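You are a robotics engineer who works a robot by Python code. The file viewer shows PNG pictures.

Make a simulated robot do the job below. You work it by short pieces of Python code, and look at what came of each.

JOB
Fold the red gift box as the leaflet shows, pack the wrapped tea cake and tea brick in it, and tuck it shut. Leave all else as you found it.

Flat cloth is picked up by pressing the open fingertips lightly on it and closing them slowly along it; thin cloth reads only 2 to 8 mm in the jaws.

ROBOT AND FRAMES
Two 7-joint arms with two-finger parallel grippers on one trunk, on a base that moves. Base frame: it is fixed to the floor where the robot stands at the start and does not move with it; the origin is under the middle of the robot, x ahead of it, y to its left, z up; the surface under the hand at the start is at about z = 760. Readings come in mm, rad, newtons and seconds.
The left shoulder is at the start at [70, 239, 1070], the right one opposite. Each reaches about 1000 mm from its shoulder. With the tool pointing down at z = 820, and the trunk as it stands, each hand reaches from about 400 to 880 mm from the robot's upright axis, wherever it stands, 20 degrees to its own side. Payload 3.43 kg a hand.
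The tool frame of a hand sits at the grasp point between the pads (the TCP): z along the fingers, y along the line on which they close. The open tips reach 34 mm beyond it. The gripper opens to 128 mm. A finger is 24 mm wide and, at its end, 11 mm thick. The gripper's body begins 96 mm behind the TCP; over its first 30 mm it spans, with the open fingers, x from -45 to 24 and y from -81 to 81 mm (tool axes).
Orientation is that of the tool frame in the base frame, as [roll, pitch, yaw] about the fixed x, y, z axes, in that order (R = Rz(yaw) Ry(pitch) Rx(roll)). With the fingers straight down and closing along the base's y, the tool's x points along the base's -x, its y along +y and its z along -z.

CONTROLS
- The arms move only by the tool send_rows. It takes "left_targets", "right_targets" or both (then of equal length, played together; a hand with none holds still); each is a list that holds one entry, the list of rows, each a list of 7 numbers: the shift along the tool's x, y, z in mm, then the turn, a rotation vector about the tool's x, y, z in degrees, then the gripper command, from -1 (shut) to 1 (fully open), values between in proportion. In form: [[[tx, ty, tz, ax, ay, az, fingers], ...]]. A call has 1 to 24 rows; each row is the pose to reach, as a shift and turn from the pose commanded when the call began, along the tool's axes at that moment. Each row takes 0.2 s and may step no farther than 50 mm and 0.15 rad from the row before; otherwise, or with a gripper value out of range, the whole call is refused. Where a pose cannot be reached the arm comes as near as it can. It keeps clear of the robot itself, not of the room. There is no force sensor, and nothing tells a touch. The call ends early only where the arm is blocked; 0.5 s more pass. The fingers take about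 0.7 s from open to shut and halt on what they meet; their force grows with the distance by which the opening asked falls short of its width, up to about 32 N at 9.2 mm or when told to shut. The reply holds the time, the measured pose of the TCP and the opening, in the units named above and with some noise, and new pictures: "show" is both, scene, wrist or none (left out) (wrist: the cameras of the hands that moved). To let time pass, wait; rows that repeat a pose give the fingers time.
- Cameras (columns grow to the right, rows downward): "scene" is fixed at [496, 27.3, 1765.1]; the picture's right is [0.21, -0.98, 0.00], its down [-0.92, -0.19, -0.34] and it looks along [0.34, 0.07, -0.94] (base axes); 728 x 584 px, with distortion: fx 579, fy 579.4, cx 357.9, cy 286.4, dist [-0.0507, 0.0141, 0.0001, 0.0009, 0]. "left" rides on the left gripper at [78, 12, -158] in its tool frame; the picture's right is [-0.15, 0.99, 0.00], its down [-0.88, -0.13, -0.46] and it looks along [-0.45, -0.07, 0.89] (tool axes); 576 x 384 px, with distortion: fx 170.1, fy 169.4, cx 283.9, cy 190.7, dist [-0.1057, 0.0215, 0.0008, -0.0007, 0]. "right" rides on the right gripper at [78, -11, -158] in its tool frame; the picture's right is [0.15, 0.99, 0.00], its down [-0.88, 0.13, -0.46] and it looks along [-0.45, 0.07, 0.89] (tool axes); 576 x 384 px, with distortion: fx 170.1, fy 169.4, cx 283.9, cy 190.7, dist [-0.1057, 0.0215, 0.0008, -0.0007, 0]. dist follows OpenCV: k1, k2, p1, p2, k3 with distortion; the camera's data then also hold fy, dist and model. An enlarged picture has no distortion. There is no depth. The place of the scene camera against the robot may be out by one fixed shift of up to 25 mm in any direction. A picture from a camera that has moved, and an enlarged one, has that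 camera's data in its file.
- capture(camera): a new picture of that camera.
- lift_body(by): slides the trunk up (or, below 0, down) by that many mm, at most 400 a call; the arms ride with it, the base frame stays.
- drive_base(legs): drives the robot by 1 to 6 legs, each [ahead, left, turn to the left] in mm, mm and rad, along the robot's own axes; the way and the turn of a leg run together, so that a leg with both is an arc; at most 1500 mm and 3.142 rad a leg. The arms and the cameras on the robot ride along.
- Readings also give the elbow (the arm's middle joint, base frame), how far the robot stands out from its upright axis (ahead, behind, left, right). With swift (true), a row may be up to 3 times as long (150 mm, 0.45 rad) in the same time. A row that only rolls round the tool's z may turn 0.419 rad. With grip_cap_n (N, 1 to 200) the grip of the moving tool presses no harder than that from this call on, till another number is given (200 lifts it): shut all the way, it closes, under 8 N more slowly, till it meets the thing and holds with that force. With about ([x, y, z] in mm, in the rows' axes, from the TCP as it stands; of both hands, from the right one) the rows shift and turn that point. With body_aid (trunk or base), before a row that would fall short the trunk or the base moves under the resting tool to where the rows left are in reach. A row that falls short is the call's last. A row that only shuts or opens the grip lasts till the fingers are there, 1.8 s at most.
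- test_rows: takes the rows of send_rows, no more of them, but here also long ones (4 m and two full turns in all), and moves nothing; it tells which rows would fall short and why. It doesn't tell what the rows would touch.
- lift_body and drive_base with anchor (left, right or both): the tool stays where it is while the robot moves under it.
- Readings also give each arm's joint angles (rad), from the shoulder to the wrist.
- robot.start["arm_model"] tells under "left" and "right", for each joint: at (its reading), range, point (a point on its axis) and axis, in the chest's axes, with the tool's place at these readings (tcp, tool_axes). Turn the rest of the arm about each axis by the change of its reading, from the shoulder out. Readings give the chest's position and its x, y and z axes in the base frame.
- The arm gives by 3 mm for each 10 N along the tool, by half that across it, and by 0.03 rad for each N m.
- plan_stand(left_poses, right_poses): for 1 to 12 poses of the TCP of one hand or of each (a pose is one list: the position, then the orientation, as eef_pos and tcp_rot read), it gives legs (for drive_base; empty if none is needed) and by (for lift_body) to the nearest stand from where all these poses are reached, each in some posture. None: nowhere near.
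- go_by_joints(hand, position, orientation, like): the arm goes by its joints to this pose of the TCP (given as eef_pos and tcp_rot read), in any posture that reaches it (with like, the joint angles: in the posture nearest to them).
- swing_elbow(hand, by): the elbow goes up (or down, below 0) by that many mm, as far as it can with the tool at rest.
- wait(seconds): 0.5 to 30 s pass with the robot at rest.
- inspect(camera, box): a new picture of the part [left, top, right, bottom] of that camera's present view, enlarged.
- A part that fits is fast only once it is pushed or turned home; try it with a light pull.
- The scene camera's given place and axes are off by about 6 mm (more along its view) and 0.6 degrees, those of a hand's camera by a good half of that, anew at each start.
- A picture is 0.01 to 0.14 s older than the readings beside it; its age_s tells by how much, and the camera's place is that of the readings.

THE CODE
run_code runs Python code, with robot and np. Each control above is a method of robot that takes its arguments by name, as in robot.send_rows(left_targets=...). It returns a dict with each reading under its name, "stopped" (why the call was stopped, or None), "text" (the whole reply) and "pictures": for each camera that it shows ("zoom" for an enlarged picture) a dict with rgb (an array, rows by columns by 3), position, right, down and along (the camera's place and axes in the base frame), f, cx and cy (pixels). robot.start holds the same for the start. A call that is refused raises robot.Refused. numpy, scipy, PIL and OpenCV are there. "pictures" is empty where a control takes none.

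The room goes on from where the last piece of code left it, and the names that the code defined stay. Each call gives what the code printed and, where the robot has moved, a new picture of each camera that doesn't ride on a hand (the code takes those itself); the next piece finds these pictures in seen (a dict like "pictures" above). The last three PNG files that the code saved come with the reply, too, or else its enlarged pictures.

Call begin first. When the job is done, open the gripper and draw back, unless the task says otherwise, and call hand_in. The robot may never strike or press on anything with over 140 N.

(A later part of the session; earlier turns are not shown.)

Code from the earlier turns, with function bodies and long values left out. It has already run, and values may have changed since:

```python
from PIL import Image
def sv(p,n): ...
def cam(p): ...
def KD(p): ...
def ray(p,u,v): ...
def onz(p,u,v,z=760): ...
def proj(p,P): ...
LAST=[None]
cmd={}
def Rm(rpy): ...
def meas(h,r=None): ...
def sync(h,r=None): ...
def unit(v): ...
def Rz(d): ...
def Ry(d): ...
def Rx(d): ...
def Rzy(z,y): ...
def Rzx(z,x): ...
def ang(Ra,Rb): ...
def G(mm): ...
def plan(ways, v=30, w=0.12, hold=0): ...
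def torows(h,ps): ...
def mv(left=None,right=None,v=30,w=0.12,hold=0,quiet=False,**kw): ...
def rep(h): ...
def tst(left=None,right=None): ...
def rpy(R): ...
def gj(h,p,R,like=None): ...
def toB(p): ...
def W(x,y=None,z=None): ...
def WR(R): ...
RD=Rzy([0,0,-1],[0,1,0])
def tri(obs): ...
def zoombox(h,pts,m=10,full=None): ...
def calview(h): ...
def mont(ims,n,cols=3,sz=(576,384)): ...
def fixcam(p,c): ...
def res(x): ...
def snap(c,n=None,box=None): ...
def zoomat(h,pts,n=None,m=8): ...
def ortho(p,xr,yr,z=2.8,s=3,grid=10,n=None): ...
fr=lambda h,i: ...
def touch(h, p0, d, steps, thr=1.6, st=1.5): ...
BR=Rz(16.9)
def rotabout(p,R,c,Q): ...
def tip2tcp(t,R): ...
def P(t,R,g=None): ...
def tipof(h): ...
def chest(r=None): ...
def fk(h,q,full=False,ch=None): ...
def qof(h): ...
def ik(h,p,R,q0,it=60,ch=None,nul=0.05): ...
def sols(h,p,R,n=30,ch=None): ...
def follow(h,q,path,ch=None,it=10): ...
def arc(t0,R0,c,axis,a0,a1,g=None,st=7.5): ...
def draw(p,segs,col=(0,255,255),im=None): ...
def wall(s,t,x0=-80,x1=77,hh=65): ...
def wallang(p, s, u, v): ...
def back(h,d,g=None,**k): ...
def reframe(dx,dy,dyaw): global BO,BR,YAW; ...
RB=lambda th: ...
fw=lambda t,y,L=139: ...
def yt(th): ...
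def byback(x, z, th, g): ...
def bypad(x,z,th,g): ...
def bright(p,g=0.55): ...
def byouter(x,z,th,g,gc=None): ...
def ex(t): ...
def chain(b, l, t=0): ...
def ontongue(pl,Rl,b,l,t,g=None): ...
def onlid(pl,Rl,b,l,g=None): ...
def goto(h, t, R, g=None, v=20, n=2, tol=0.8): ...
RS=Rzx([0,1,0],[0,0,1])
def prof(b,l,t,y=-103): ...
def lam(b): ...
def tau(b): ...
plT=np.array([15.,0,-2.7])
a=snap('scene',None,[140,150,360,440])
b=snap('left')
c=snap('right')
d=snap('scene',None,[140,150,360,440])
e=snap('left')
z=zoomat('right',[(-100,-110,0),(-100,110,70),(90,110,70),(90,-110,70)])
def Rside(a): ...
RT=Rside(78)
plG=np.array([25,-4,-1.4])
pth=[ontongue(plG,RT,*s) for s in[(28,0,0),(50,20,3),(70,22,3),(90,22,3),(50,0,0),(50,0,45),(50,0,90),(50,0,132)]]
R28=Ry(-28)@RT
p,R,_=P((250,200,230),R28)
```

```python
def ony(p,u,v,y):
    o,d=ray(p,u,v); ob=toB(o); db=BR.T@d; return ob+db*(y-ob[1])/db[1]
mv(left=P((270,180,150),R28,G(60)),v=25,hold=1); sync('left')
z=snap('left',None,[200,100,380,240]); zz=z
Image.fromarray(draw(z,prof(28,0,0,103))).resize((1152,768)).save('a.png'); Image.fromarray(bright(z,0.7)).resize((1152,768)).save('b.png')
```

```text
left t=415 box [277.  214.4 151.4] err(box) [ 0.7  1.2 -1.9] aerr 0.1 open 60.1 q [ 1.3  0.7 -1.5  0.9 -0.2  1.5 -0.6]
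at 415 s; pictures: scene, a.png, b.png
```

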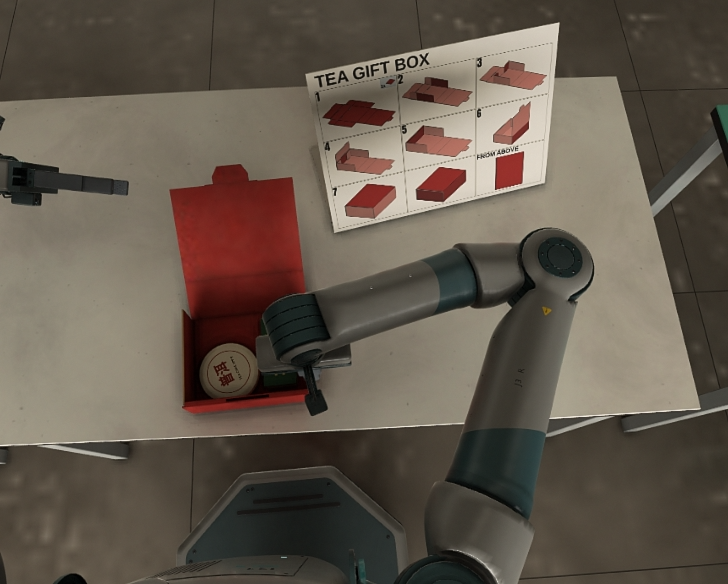

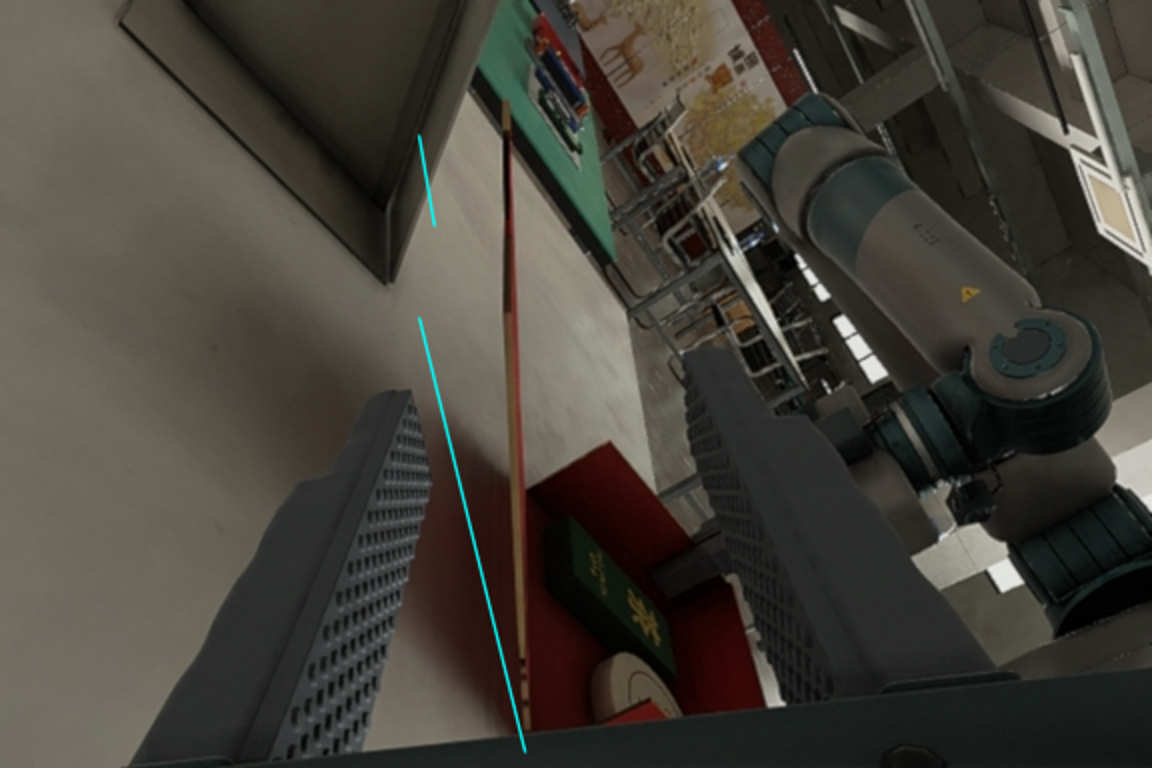

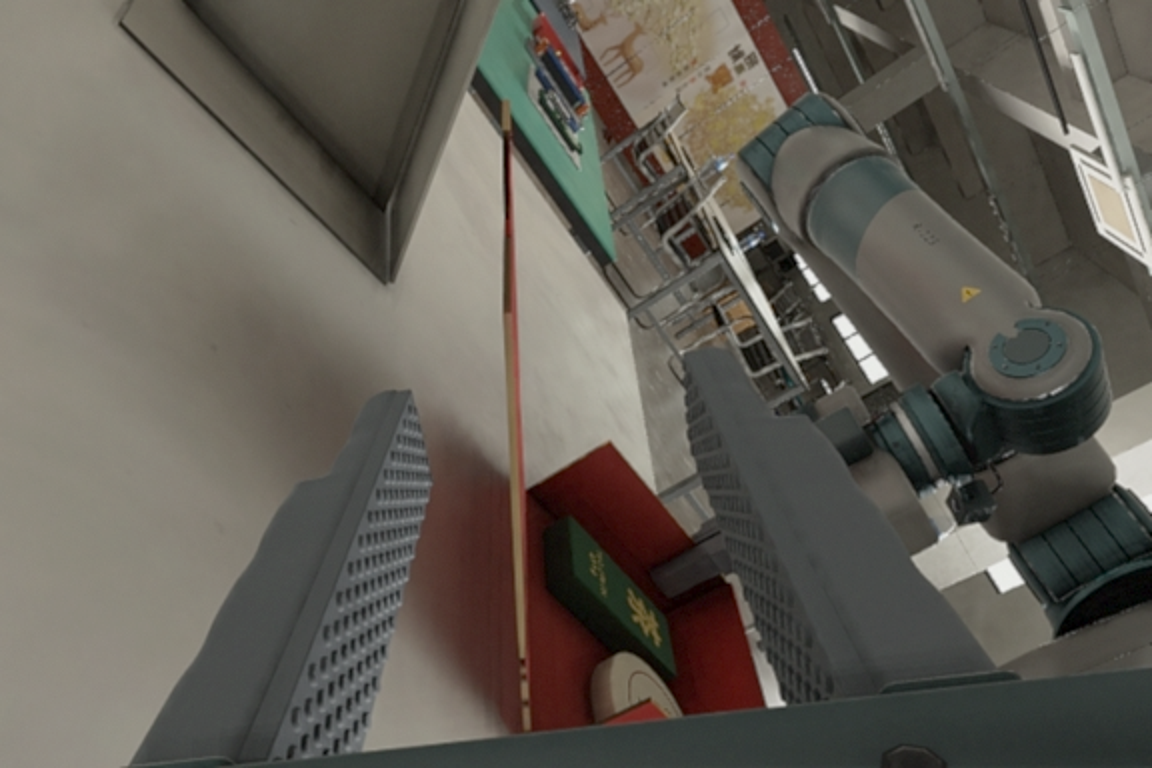

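```python
print(ony(zz,513/2,313/2,104),ony(zz,526/2,660/2,104),ony(zz,510/2,100/2,-19))
for b,l in[(34,0),(33,3),(32,4)]: print(chain(b,l)[0][0],chain(b,l)[1][0],chain(b,l)[1][0]+30*ex(b+l))
Image.fromarray(draw(zz,list(prof(33,2.5,0,104))+list(prof(33,2.5,0,-102)))).resize((1152,768)).save('a.png')
```

```text
[265.8 104.  134.6] [133.1 104.   42.6] [289.9 -19.  151.9]
[136.8   0.   41.1] [269.4   0.  130.6] [294.3   0.  147.4]
[137.4   0.   40.1] [266.9   0.  134.2] [291.2   0.  151.8]
[138.1   0.   39.1] [267.5   0.  133.1] [291.8   0.  150.8]
at 415 s; pictures: a.png
```

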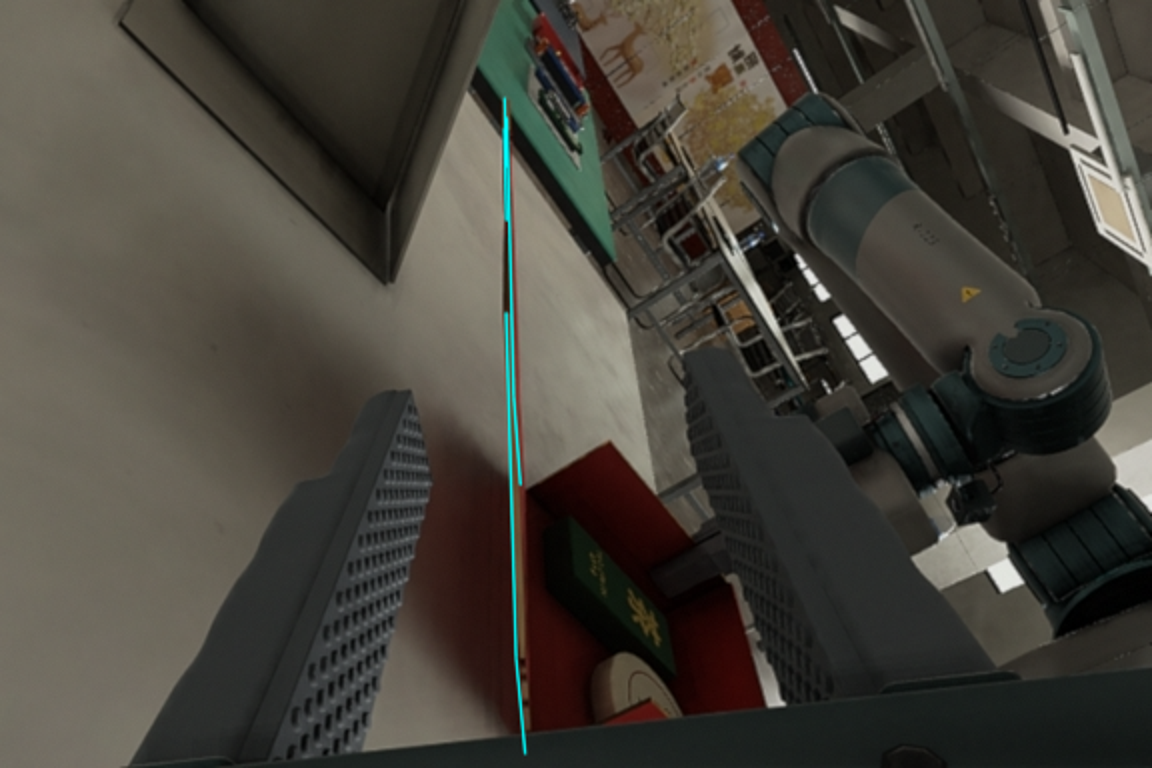

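```python
plG=np.array([24,-5,-1.4]); b0=35.3
pg,Rg,_=ontongue(plG,RT,b0,0,0)
pthA=[ontongue(plG,RT,b,l,t) for b,l,t in zip(np.linspace(b0,90,12),np.minimum(np.linspace(0,33,12),20),np.linspace(0,0,12))]
pthB=[ontongue(plG,RT,b,l,0) for b,l in zip(np.linspace(90,55,6),np.linspace(20,4,6))]
pthC=[ontongue(plG,RT,55,6,t) for t in np.linspace(0,134,10)]
mv(left=(pg-Rg[:,2]*140,Rg,G(30)),v=20,hold=1); sync('left')
tst(left=[(pg,Rg)]+pthA[1::2]+pthB[1:]+pthC[1:])
mv(left=(pg,Rg,G(30)),v=15,hold=1)
snap('left','a.png',[230,110,340,200]); snap('scene','b.png',[150,130,310,250]);
```

```text
left t=416 box [316.  163.6 169.2] err(box) [-0.4 -1.5  0.7] aerr 0.6 open 39.2 q [ 1.4  0.5 -1.4  0.7 -0.3  1.5 -0.7]
every row is in reach
left t=419 box [291.3  29.6 153.3] err(box) [-1.4  1.3  1.6] aerr 0.4 open 30.3 q [ 1.3  0.5 -1.4  1.  -0.3  1.2 -0.7]
at 419 s; pictures: scene, a.png, b.png
```

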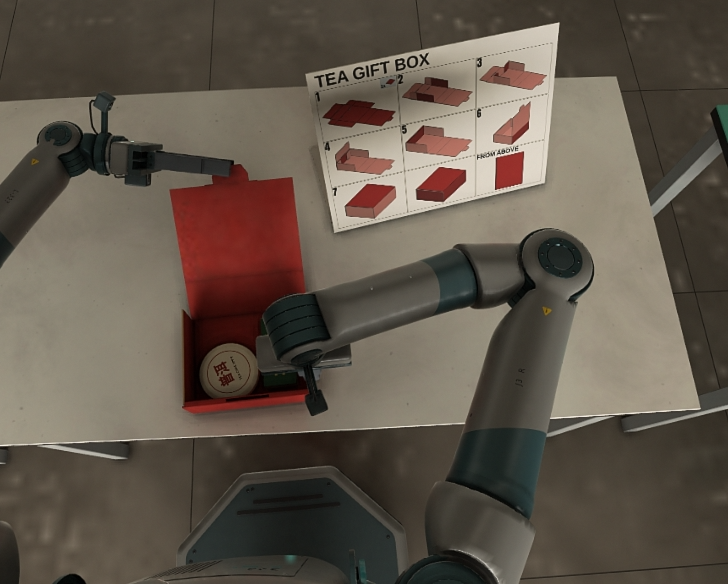

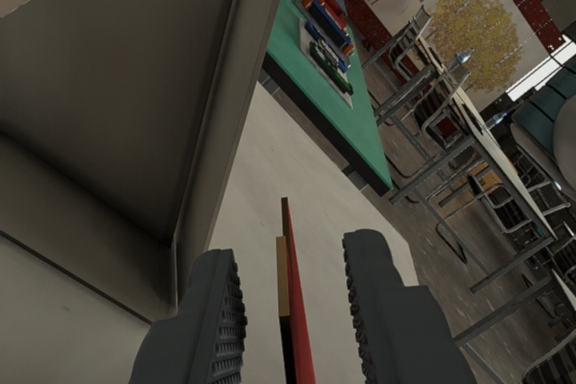

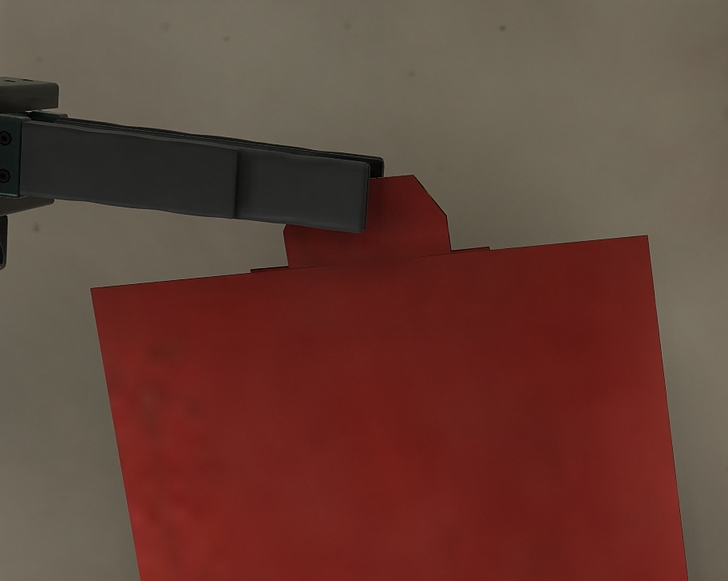

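```python
sync('left')
mv(left=(None,None,-1),hold=4,grip_cap_n=16)
tp=tipof('left'); o,Q=chain(b0,0,0)[1]; plG=Q.T@(tp-o); print(plG)
plG[2]=-1.4
pthA=[ontongue(plG,RT,b,l,t) for b,l,t in zip(np.linspace(b0,90,16),np.minimum(np.linspace(0,36,16),21),np.linspace(0,0,16))]
mv(left=pthA[1:12],v=18,w=0.1,hold=1)
a=snap('scene',None,[140,150,360,440])
mv(left=pthA[12:],v=10,w=0.1,hold=2); rep('right')
b=snap('scene',None,[140,150,360,440]); c=snap('right')
mont([a,b,c],'a.png',3); snap('left','b.png');
```

```text
left t=421 box [291.   29.6 152.8] err(box) [-0.3 -0.  -0.5] aerr 0.3 open 2.0 q [ 1.3  0.5 -1.4  1.  -0.3  1.2 -0.7]
[23.3 -3.7  0.5]
left t=426 box [ 77.1  30.2 258.4] err(box) [-0.3  0.6 -0.1] aerr 0.6 open 2.0 q [ 1.5  0.9 -1.4  2.1 -0.8  0.4 -1. ]
left t=428 box [ 14.3  29.9 250.5] err(box) [1.2 0.4 0.9] aerr 0.7 open 2.2 q [ 1.6  1.  -1.6  2.4 -1.   0.2 -1. ]
right t=428 box [ -44.8 -100.3   63.6] err(box) [-0.2  2.5  1. ] aerr 0.3 open 1.8 q [ 1.4  0.6 -1.5  2.4  1.5 -1.7  1.8]
at 428 s; pictures: scene, a.png, b.png
```

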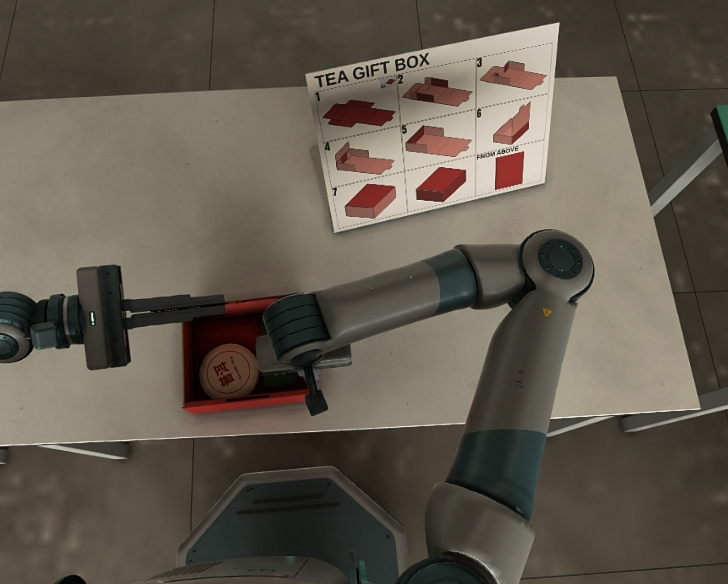

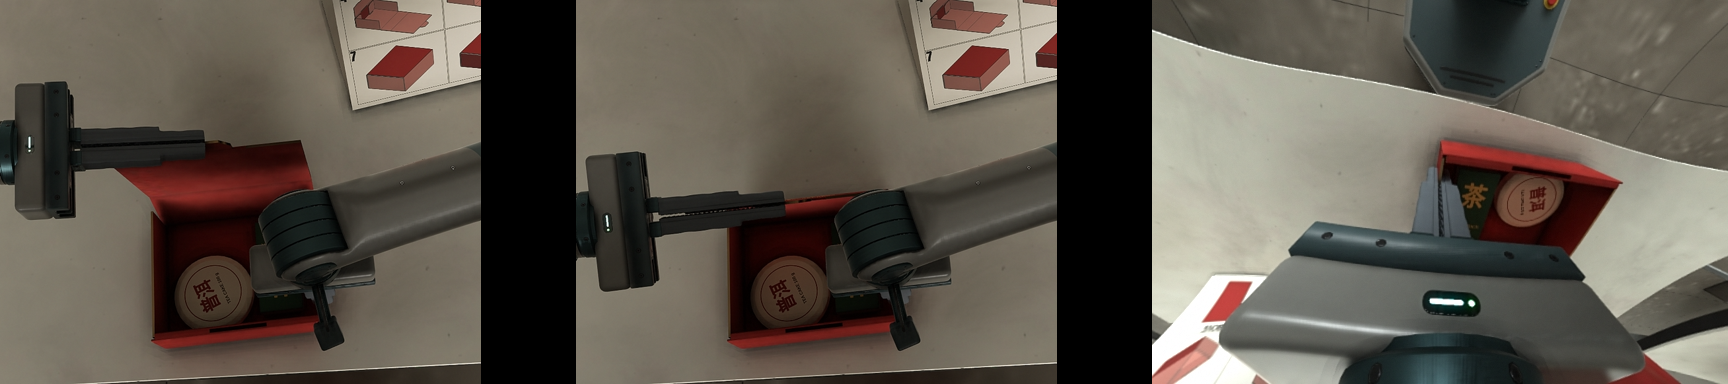

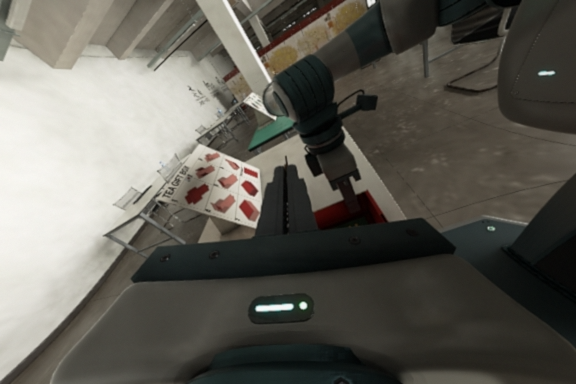

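```python
pthB=[ontongue(plG,RT,b,l,0) for b,l in zip(np.linspace(90,60,8),np.linspace(21,12,8))]
pthC=[ontongue(plG,RT,60,12,t) for t in np.linspace(0,132,19)]
tst(left=pthB[1:]+pthC[2::2])
mv(left=pthB[1:],v=18,w=0.1)
mv(left=pthC[1:13],v=18,w=0.14,hold=1)
a=snap('left',None,[200,100,380,240]); b=snap('scene',None,[140,150,360,440])
mont([a,b],'a.png',2)
```

```text
every row is in reach
left t=431 box [174.2  29.3 243.2] err(box) [-0.2 -0.2  0.4] aerr 0.6 open 2.1 q [ 1.4  0.8 -1.4  1.7 -0.5  0.7 -0.9]
left t=434 box [136.5  30.2 225. ] err(box) [ 0.9  0.6 -1. ] aerr 0.3 open 2.1 q [ 1.1  0.8 -1.1  2.1 -1.1  0.4 -1.9]
at 434 s; pictures: scene, a.png
```

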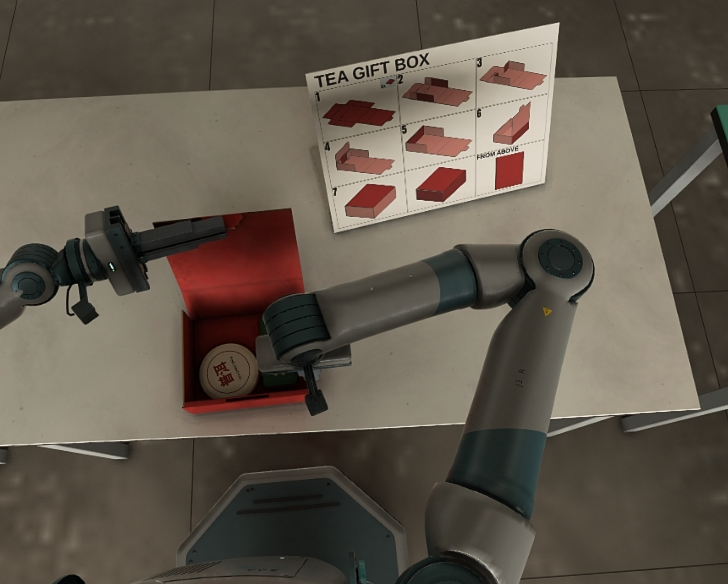

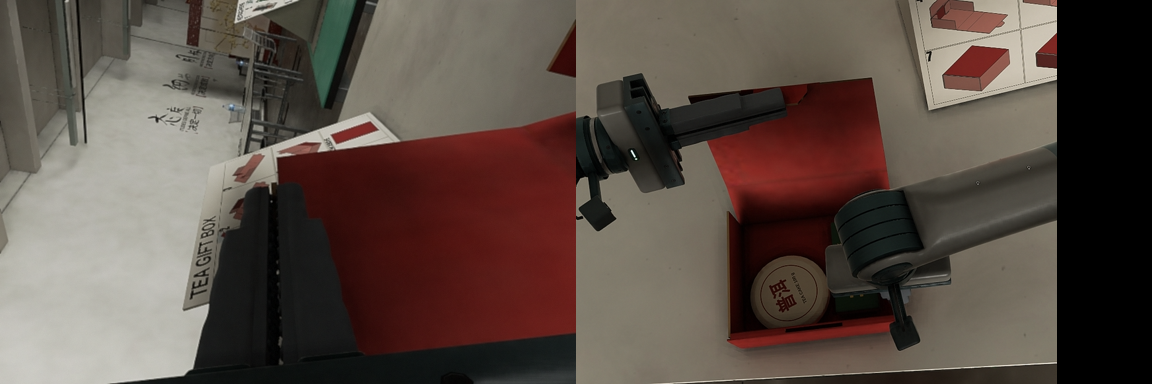

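```python
mv(left=pthC[13:],v=18,w=0.14,hold=2)
a=snap('left',None,[200,100,380,240]); za=a
mv(left=[ontongue(plG,RT,b,l,t) for b,l,t in zip(np.linspace(60,56,6),np.linspace(12,2,6),np.linspace(132,93,6))][1:],v=12,w=0.14,hold=1)
mv(left=(None,None,G(24)),hold=4)
b=snap('left',None,[200,100,380,240])
back('left',135,v=20)
zz=snap('left',None,[200,100,380,240])
mont([bright(a),bright(b)],'a.png',2); Image.fromarray(bright(zz,0.6)).resize((1152,768)).save('b.png')
```

```text
left t=436 box [138.8  30.8 201.8] err(box) [ 3.5  1.2 -1.4] aerr 0.3 open 2.1 q [ 0.7  0.7 -0.7  2.  -1.1  0.5 -2.9]
left t=438 box [177.3  30.2 210.2] err(box) [ 0.2  0.6 -1. ] aerr 0.3 open 1.9 q [ 1.1  0.8 -1.1  1.9 -1.   0.5 -1.9]
left t=440 box [177.9  30.  209.9] err(box) [ 0.7  0.4 -1.3] aerr 0.4 open 23.9 q [ 1.1  0.8 -1.1  1.9 -1.   0.5 -1.9]
left t=442 box [154.2 161.8 224.1] err(box) [ 1.6  0.2 -0.8] aerr 0.3 open 23.9 q [ 0.9  1.  -0.8  1.9 -0.8  0.7 -2.1]
at 442 s; pictures: scene, a.png, b.png
```

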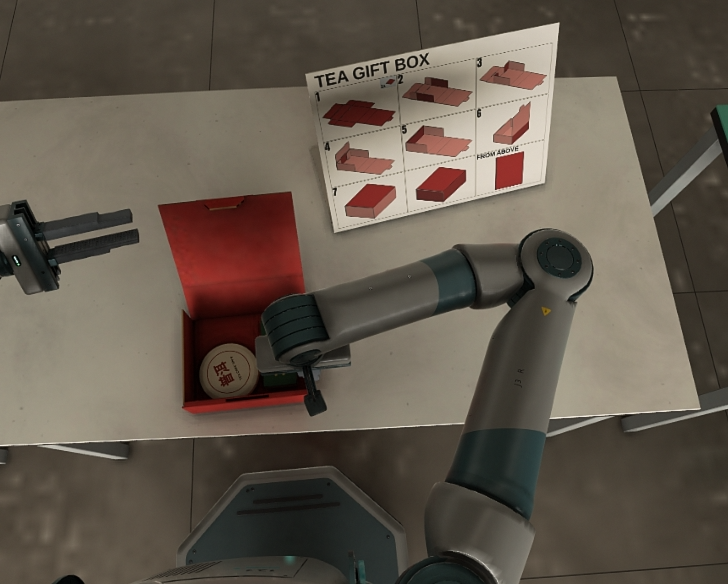

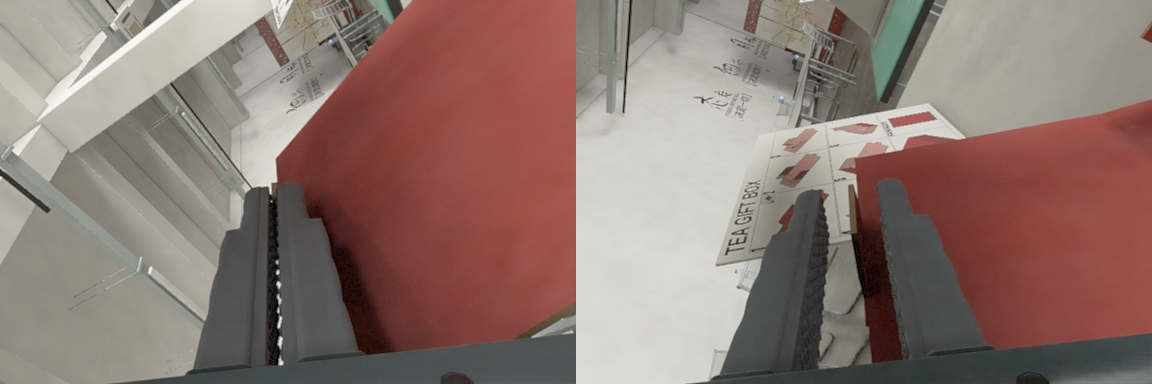

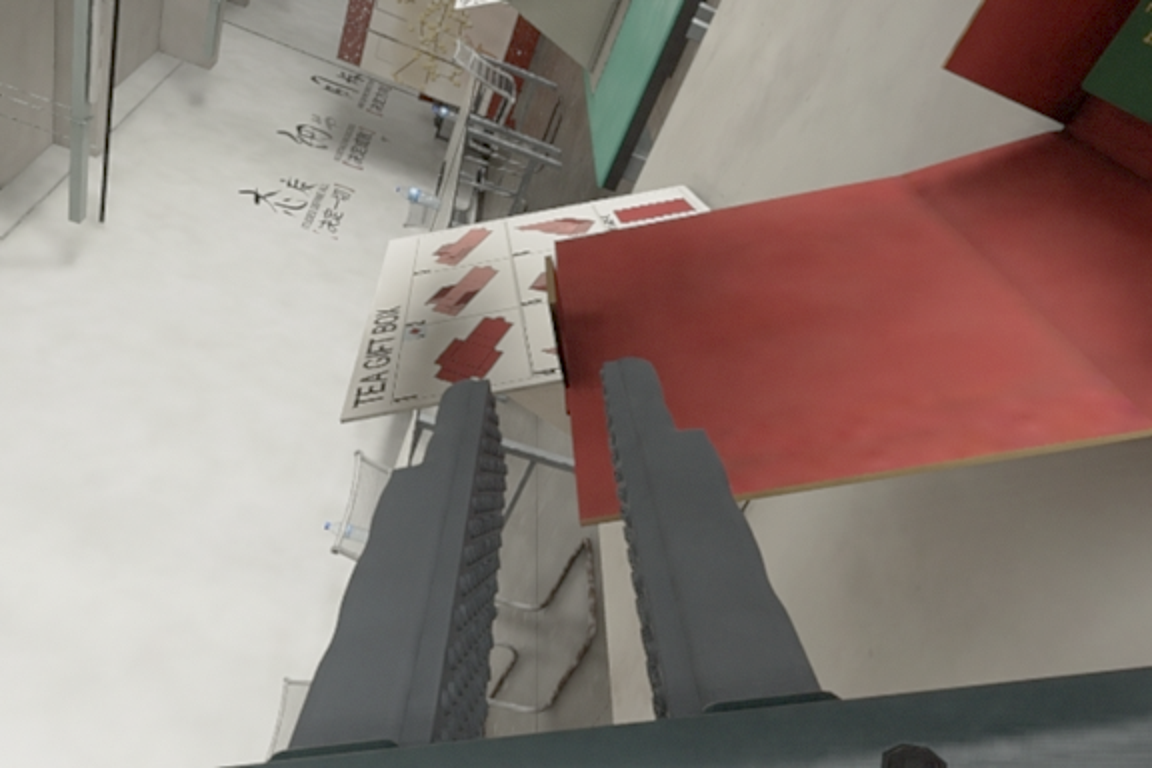

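```python
E_R=ony(zz,555/2,242/2,-102); E_L=ony(zz,580/2,518/2,104); C_R=ony(zz,903/2,176/2,-102); B_R=ony(zz,1063/2,129/2,-102); T=ony(zz,551/2,257/2,-19)
print(E_R,E_L,C_R,B_R,T)
def a2(v): return np.degrees(np.arctan2(v[2],v[0]))
print('beta',a2(C_R-B_R),'gamma',a2(E_R-C_R),'psi',a2(T-(E_R+E_L)/2),np.linalg.norm((T-(E_R+E_L)/2)[[0,2]]))
RLd=Rside(68); plL=np.array([128,70,-1.4])
keys=[(52,8),(45,45),(30,90),(16,129),(40,100),(55,90),(75,85),(89,79),(89,85)]
pth=[onlid(plL,RLd,*s) for s in keys]
for q in sols('left',*pth[0][:2],n=10):
    print(q); follow('left',q,pth,it=20)
print(qof('left'))
```

```text
[ 205.5 -102.   192.3] [203.7 104.  193.7] [ 120.  -102.    55.4] [  77.2 -102.     1. ] [180.8 -19.  207.3]
beta 51.74593108088332 gamma 58.00761982634457 psi 148.88530786348866 27.796686668915864
[ 1.1  0.7 -0.9  1.5 -0.9  1.3 -0.6]
    [1.1, 0.69, -0.92, 1.49, -0.87, 1.26, -0.58] e 0.000 elbow [-40.3 495.  173.7] wrist [237.9 320.4 254.5]
    [1.01, 0.86, -0.88, 1.91, -1.07, 0.98, -0.78] e 0.000 elbow [-92.5 552.5 174.9] wrist [129.8 320.4 280.3]
    [0.81, 1.0, -0.85, 2.23, -1.38, 0.66, -1.04] e 0.000 elbow [-158.3  592.7  156.8] wrist [ 25.9 320.4 236.1]
    [0.54, 1.05, -0.87, 2.34, -1.66, 0.37, -1.4] e 0.000 elbow [-217.6  607.5  126.5] wrist [-41.1 320.4 154.2]
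    [0.6, 1.06, -0.82, 2.39, -1.68, 0.46, -1.19] e 0.000 elbow [-207.7  610.1  139.9] wrist [-42.2 320.4 195.1]
    [0.53, 1.08, -0.78, 2.46, -1.79, 0.43, -1.18] e 0.000 elbow [-224.3  614.9  135.8] wrist [-67.6 320.4 191.4]
    [0.28, 1.09, -0.72, 2.49, -2.02, 0.29, -1.38] e 0.075 elbow [-273.3  618.7  113.5] wrist [-108.3  324.8  141.8]
    [0.13, 1.09, -0.7, 2.49, -2.06, 0.2, -1.59] e 0.094 elbow [-302.6  618.4  102.3] wrist [-132.9  326.   110.5]
    [0.14, 1.1, -0.8, 2.49, -2.01, 0.08, -1.81] e 0.010 elbow [-302.2  620.5  106. ] wrist [-145.5  320.9   95.5]
[ 1.   0.6 -0.8  1.5  2.2 -1.3  2.6]
    [1.04, 0.65, -0.82, 1.49, 2.2, -1.31, 2.6] e 0.000 elbow [-40.9 484.5 155.6] wrist [237.8 320.4 254.6]
    [0.95, 0.82, -0.77, 1.91, 2.01, -1.04, 2.4] e 0.000 elbow [-92.5 541.4 153.2] wrist [129.7 320.4 280.4]
    [0.72, 0.95, -0.72, 2.23, 1.72, -0.75, 2.13] e 0.000 elbow [-161.6  581.1  130. ] wrist [ 25.9 320.4 236.1]
    [0.43, 1.0, -0.71, 2.34, 1.48, -0.48, 1.72] e 0.000 elbow [-229.6  595.4   97.3] wrist [-41.1 320.4 154.2]
    [0.49, 1.0, -0.66, 2.4, 1.47, -0.56, 1.93] e 0.000 elbow [-216.2  597.6  109.9] wrist [-42.2 320.4 195.1]
    [0.42, 1.02, -0.63, 2.46, 1.38, -0.52, 1.91] e 0.000 elbow [-233.5  602.8  106.9] wrist [-67.7 320.4 191.4]
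    [0.21, 1.05, -0.62, 2.49, 1.19, -0.35, 1.68] e 0.076 elbow [-282.6  611.1   96.6] wrist [-108.3  324.8  141.6]
    [0.11, 1.07, -0.66, 2.49, 1.13, -0.22, 1.5] e 0.095 elbow [-306.8  615.8   96.7] wrist [-132.9  326.   110.4]
    [0.14, 1.1, -0.79, 2.49, 1.14, -0.08, 1.33] e 0.011 elbow [-302.7  620.3  105.5] wrist [-145.5  321.    95.4]
[ 1.4  0.8 -1.5  1.5 -0.4  1.  -0.9]
    [1.4, 0.78, -1.45, 1.49, -0.49, 1.07, -0.84] e 0.000 elbow [-34.4 520.9 262.5] wrist [237.9 320.4 254.5]
    [1.34, 0.96, -1.36, 1.91, -0.79, 0.75, -1.0] e 0.000 elbow [-90.  576.8 261. ] wrist [129.8 320.4 280.3]
    [1.19, 1.1, -1.35, 2.23, -1.19, 0.41, -1.18] e 0.000 elbow [-145.2  612.1  238.8] wrist [ 25.9 320.4 236.1]
    [0.92, 1.14, -1.34, 2.34, -1.73, 0.14, -1.29] e 0.000 elbow [-186.7  622.9  195.4] wrist [-41.1 320.4 154.2]
    [0.9, 1.15, -1.19, 2.39, -1.71, 0.27, -1.13] e 0.000 elbow [-189.3  624.9  197.9] wrist [-42.2 320.4 195.1]
    [0.76, 1.16, -1.07, 2.46, -1.89, 0.28, -1.07] e 0.000 elbow [-208.1  627.9  182.1] wrist [-67.6 320.4 191.4]
    [0.39, 1.14, -0.86, 2.49, -2.18, 0.22, -1.21] e 0.076 elbow [-260.1  627.   136.7] wrist [-108.2  324.9  142. ]
    [0.19, 1.11, -0.77, 2.49, -2.19, 0.16, -1.46] e 0.094 elbow [-294.1  623.3  113.8] wrist [-132.9  326.   110.6]
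    [0.17, 1.11, -0.83, 2.49, -2.11, 0.07, -1.7] e 0.010 elbow [-298.6  622.2  110.1] wrist [-145.5  320.9   95.5]
[ 2.   0.6 -2.4  1.5 -2.8 -1.   1.6]
    [1.96, 0.6, -2.46, 1.49, -2.75, -1.04, 1.62] e 0.000 elbow [-11.1 466.2 431.1] wrist [237.9 320.4 254.6]
    [2.11, 0.77, -2.47, 1.91, -2.74, -0.61, 1.1] e 0.000 elbow [-69.1 527.8 458.8] wrist [129.7 320.4 280.4]
    [1.94, 0.99, -2.31, 2.23, -2.59, -0.2, 0.3] e 0.000 elbow [-111.3  590.3  386.9] wrist [ 25.9 320.4 236.2]
    [1.16, 1.15, -1.64, 2.34, -2.46, 0.03, -0.53] e 0.000 elbow [-168.5  623.8  232.1] wrist [-41.1 320.4 154.2]
    [1.34, 1.17, -1.72, 2.39, -2.1, 0.07, -0.71] e 0.000 elbow [-165.   627.7  264.9] wrist [-42.2 320.4 195.1]
    [0.97, 1.19, -1.33, 2.46, -2.07, 0.18, -0.88] e 0.000 elbow [-195.2  632.7  215.7] wrist [-67.6 320.4 191.4]
    [0.46, 1.16, -0.95, 2.49, -2.32, 0.18, -1.07] e 0.076 elbow [-252.7  630.6  149.1] wrist [-108.2  324.9  142. ]
    [0.22, 1.13, -0.81, 2.49, -2.28, 0.14, -1.36] e 0.094 elbow [-289.5  625.6  119.8] wrist [-132.8  326.   110.7]
    [0.18, 1.11, -0.84, 2.49, -2.18, 0.06, -1.63] e 0.010 elbow [-296.9  622.9  112.1] wrist [-145.5  320.9   95.5]
[ 0.9  1.  -0.8  1.9 -0.8  0.7 -2.1]
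at 442 s; pictures: none, as the robot has not moved
```

```python
mv(right=(None,None,G(22)),hold=3)
mv(right=P((-45,-101,110),RD),v=20)
mv(left=P((180,200,230),Ry(-100)@RLd),v=30,w=0.14)
r=robot.drive_base(legs=[[-110,0,0]]); LAST[0]=robot.wait(seconds=1); print(r['stopped'],toB(chest()[0]))
for h in('left','right'): sync(h); rep(h)
mv(right=P((-45,-102,100),RD,G(22)),v=25,hold=1); sync('right')
z=zoomat('right',[(-100,-110,0),(-100,110,70),(90,110,70),(90,-110,70)]); ortho(z,(-110,100),(-125,125),z=67,s=4,n='a.png')
pg,Rg,_=onlid(plL,RLd,52,6)
mv(left=(pg-Rg[:,2]*75,Rg,G(30)),v=25,w=0.14,hold=1); sync('left')
zz=snap('left',None,[200,100,380,240]); Image.fromarray(draw(zz,list(prof(52,6,91,104)))).resize((1152,768)).save('b.png')
```

```text
right t=444 box [ -44.9 -102.7   61.8] err(box) [-0.3  0.2 -0.8] aerr 0.2 open 22.0 q [ 1.4  0.6 -1.5  2.4  1.5 -1.7  1.8]
right t=445 box [-46.4 -98.3 144.6] err(box) [-1.4  2.7  0.6] aerr 0.2 open 22.0 q [ 1.6  0.5 -1.3  2.4  1.7 -1.7  1.8]
left t=448 box [180.2 230.8 240. ] err(box) [ 2.4 -0.8 -2.5] aerr 0.5 open 23.9 q [ 1.3  1.1 -1.1  1.7 -0.7  1.1 -1.2]
None [-543.7   16.1  311.6]
left t=451 box [ 71.8 234.8 240.2] err(box) [0. 0. 0.] aerr 0.0 open 23.9 q [ 1.3  1.1 -1.1  1.7 -0.7  1.1 -1.2]
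right t=451 box [-154.2  -94.9  144.2] err(box) [0. 0. 0.] aerr 0.0 open 22.0 q [ 1.6  0.5 -1.3  2.4  1.7 -1.7  1.8]
right t=452 box [ -46.2 -102.5  134.6] err(box) [-1.2 -0.5  0.6] aerr 0.4 open 22.0 q [ 1.5  0.6 -1.4  2.1  1.6 -1.8  1.5]
left t=455 box [211.8 171.2 198.9] err(box) [-1.   0.1 -0.3] aerr 0.3 open 29.5 q [ 1.4  0.5 -1.2  0.7 -0.6  1.6 -0.9]
at 455 s; pictures: scene, a.png, b.png
```

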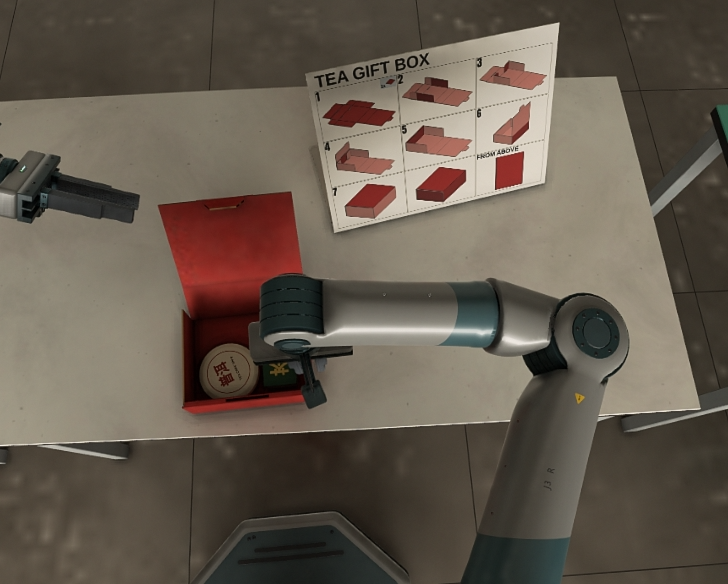

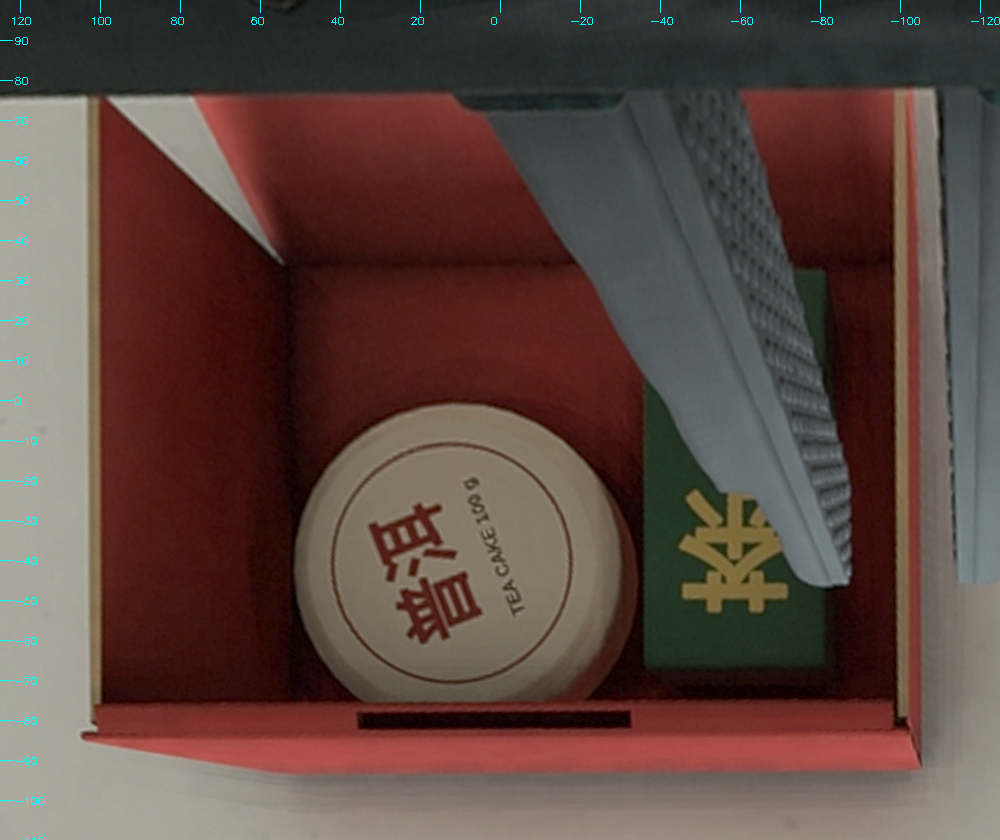

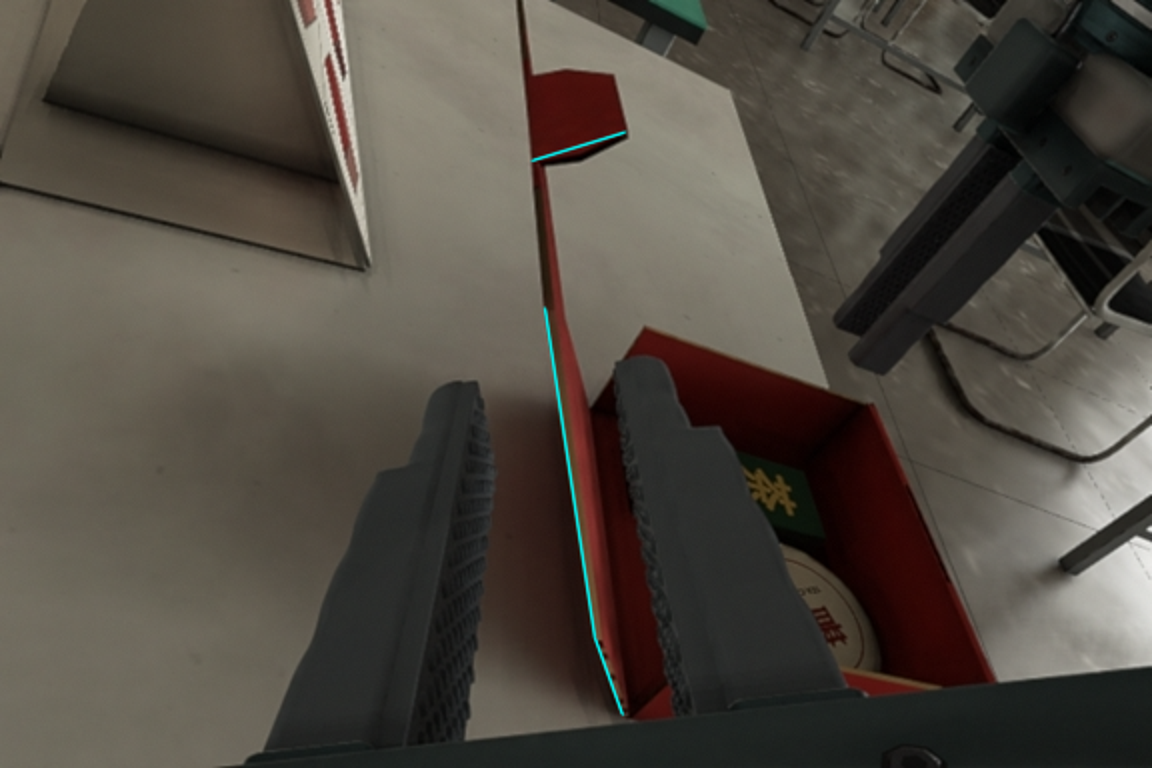

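```python
goto('right',(-45,-101.3,30),RD,G(22),v=15,n=1)
mv(right=(None,None,-1),hold=4,grip_cap_n=28)
mv(right=(cmd['right'][0]-np.array([0,0,1.0]),),hold=1)
def lidpath(keys,st=5):
    out=[]
    for (b0,l0),(b1,l1) in zip(keys[:-1],keys[1:]):
        n=int(np.ceil(max(abs(b1-b0),abs(l1-l0),abs(b1+l1-b0-l0))/st))
        out+=[onlid(plL,RLd,b,l) for b,l in zip(np.linspace(b0,b1,n+1)[1:],np.linspace(l0,l1,n+1)[1:])]
    return out
K1=[(52,6),(62,30),(62,55),(45,85)]; K2=[(45,85),(28,112),(17,128.5)]
tst(left=[(pg,Rg)]+lidpath(K1+K2[1:]+[(52,90),(75,84),(89,79),(89,85)],st=20))
mv(left=(pg,Rg,G(30)),v=15,hold=1); sync('left')
mv(left=(None,None,-1),hold=4,grip_cap_n=20)
tp=tipof('left'); o,Q=chain(52,6)[0]; plL=Q.T@(tp-o); print(plL); plL[2]=-1.4
mv(left=lidpath(K1),v=15,w=0.1,hold=1); rep('right')
zz=snap('left',None,[200,100,380,240]); mont([draw(zz,list(prof(45,85,91,104))),snap('right')],'a.png',2)
```

```text
right tip [ -44.7 -101.7   29.7] aerr 0.5
right t=459 box [ -45.4 -101.8   63.9] err(box) [-0.4 -0.5 -0.1] aerr 0.6 open 1.9 q [ 1.4  0.6 -1.4  2.1  1.5 -1.7  1.5]
right t=459 box [ -45.4 -101.7   63.9] err(box) [-0.4 -0.4  0.9] aerr 0.6 open 1.9 q [ 1.4  0.6 -1.4  2.1  1.5 -1.7  1.5]
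every row is in reach
left t=461 box [198.   99.3 175.1] err(box) [ 0.1 -2.3 -0.3] aerr 0.3 open 29.5 q [ 1.4  0.5 -1.3  0.9 -0.6  1.4 -0.9]
left t=463 box [198.5  99.3 175.5] err(box) [0.4 0.1 0.4] aerr 0.2 open 2.4 q [ 1.4  0.5 -1.3  0.9 -0.6  1.4 -0.9]
[128.5  67.8  -1.7]
left t=467 box [ 37.4  99.9 161.7] err(box) [-1.3  0.6  1.4] aerr 0.2 open 2.4 q [ 1.1  1.  -1.2  2.  -1.2  0.5 -1.4]
right t=467 box [ -44.  -100.6   64.8] err(box) [1.  0.7 1.8] aerr 0.6 open 1.9 q [ 1.4  0.6 -1.4  2.1  1.5 -1.7  1.5]
at 467 s; pictures: scene, a.png
```

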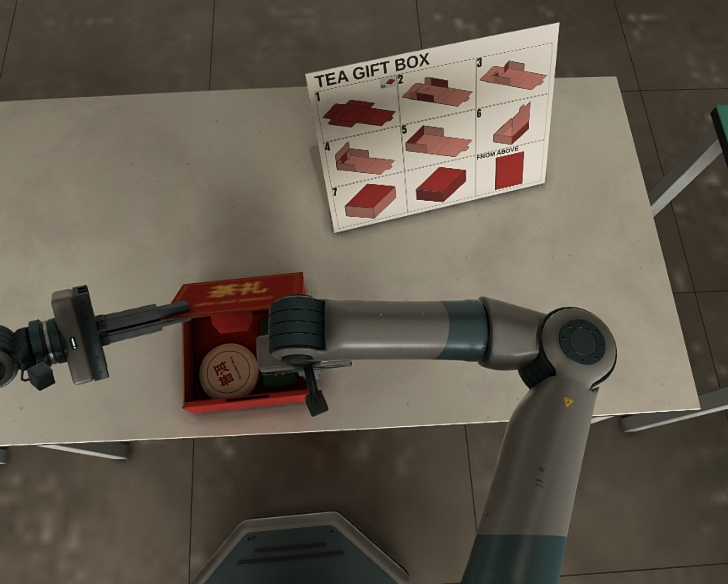

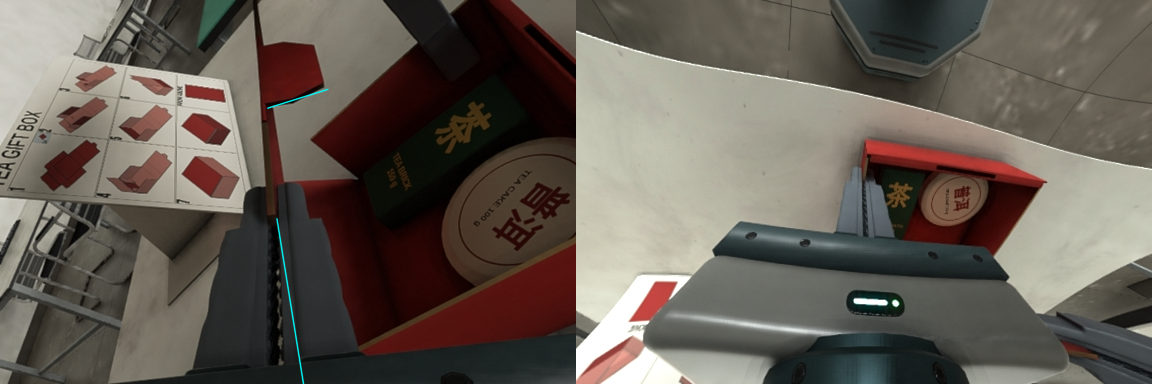

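```python
mv(left=lidpath(K2),v=10,w=0.1,hold=2); rep('right')
zz=snap('left',None,[180,80,400,240]); a=draw(zz,list(prof(17,128.5,91,104))+list(prof(17,128.5,91,-102))); b=snap('scene',None,[140,200,360,440])
mv(left=lidpath([(17,128.5),(35,105),(52,90)]),v=10,w=0.1,hold=1); rep('right')
zz=snap('left',None,[180,80,400,240]); c=draw(zz,list(prof(52,90,91,104))+list(prof(52,90,91,-102)))
mont([a,b,c],'a.png',2)
```

```text
left t=469 box [ 28.5 101.2 105.3] err(box) [-1.4  1.9  1.3] aerr 0.2 open 2.4 q [ 0.9  1.  -1.1  2.1 -1.2  0.4 -1.8]
right t=469 box [ -44.1 -100.7   64.8] err(box) [0.9 0.6 1.8] aerr 0.7 open 1.9 q [ 1.4  0.6 -1.4  2.1  1.5 -1.7  1.5]
left t=471 box [ 11.9  99.5 145.4] err(box) [0.2 0.2 0.6] aerr 0.4 open 2.4 q [ 1.   1.  -1.2  2.1 -1.3  0.4 -1.5]
right t=471 box [ -44.2 -100.7   64.8] err(box) [0.8 0.6 1.8] aerr 0.8 open 1.9 q [ 1.4  0.6 -1.4  2.1  1.5 -1.7  1.5]
at 471 s; pictures: scene, a.png
```

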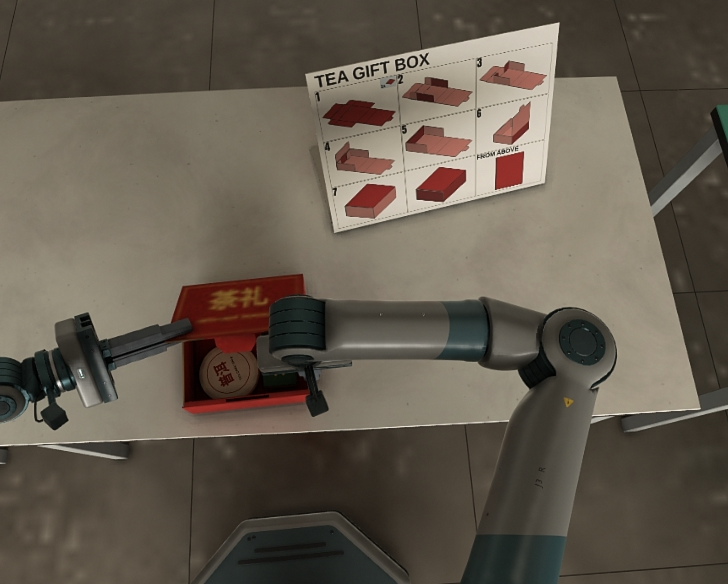

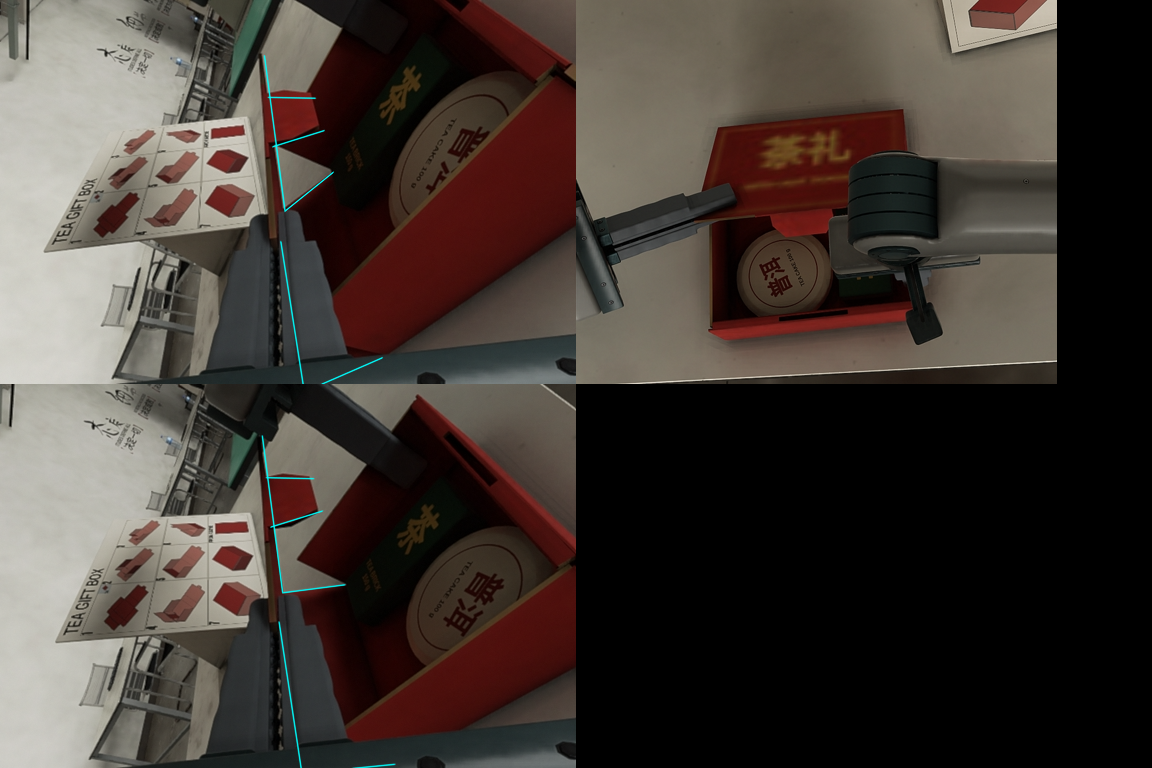

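```python
mv(right=(None,None,G(22)),hold=3)
mv(right=[P((-48,-101.5,90),RD),P((-120,-180,130),RD,-1)],v=20)
RS2=Rz(-6)@Rx(-5)@RS
print(RS2[:,2])
w=[P((-130,-170,130),Rz(-45)@RD,-1),P((-130,-150,110),Rx(45)@Rz(-96)@RD),P((-125,-60,80),RS2),P((-108,-15,55),RS2)]
tst(right=w); follow('right',qof('right'),w);
```

```text
right t=473 box [ -44.2 -101.6   62.3] err(box) [ 0.8 -0.3 -0.7] aerr 0.2 open 21.8 q [ 1.4  0.6 -1.4  2.1  1.5 -1.7  1.5]
right t=475 box [-120.6 -179.6  164.3] err(box) [-0.6  0.4  0.3] aerr 0.3 open 0.0 q [ 1.6  0.8 -1.3  2.3  1.8 -1.8  1.6]
[ 0.1  1.  -0.1]
every row is in reach
    [1.68, 0.76, -1.4, 2.34, 1.8, -1.69, 2.37] e 0.000 elbow [-156.4 -503.9  353.4] wrist [-130.1 -170.   400. ]
    [1.3, 1.22, -1.29, 2.33, 1.94, -0.98, 2.64] e 0.000 elbow [-316.9 -621.4  273.4] wrist [-130.1 -340.9  301. ]
    [0.56, 1.09, -1.01, 2.23, 2.46, -0.46, 1.67] e 0.000 elbow [-356.5 -596.1  132.6] wrist [-153.1 -327.5  103.6]
    [0.58, 0.95, -1.06, 2.17, 2.29, -0.42, 1.79] e 0.000 elbow [-325.5 -562.2   94.6] wrist [-136.1 -282.5   78.6]
at 475 s; pictures: scene
```

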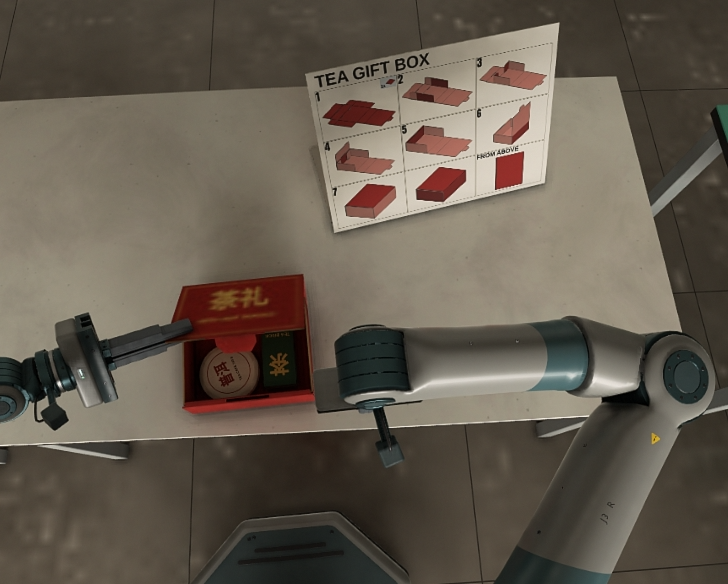

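```python
mv(right=w,v=25,w=0.14,hold=1); sync('right'); print(tipof('right'))
zr_=zoomat('right',[(-100,-110,40),(-100,110,40),(-100,0,130),(10,0,160),(-60,-110,75)])
slot=[(-78.5,-33.5,71),(-78.5,33.5,71),(-82.5,33.5,71),(-82.5,-33.5,71),(-78.5,-33.5,71)]
Image.fromarray(draw(zr_,[slot]+list(prof(52,90,91,-102)),im=bright(zr_,0.7))).resize((1152,768)).save('a.png')
```

```text
right t=481 box [-112.   -47.4   58.3] err(box) [-0.5  1.3  0.3] aerr 0.5 open 0.0 q [ 0.6  1.  -1.1  2.2  2.4 -0.4  1.7]
[-108.3  -13.7   55.4]
at 481 s; pictures: scene, a.png
```

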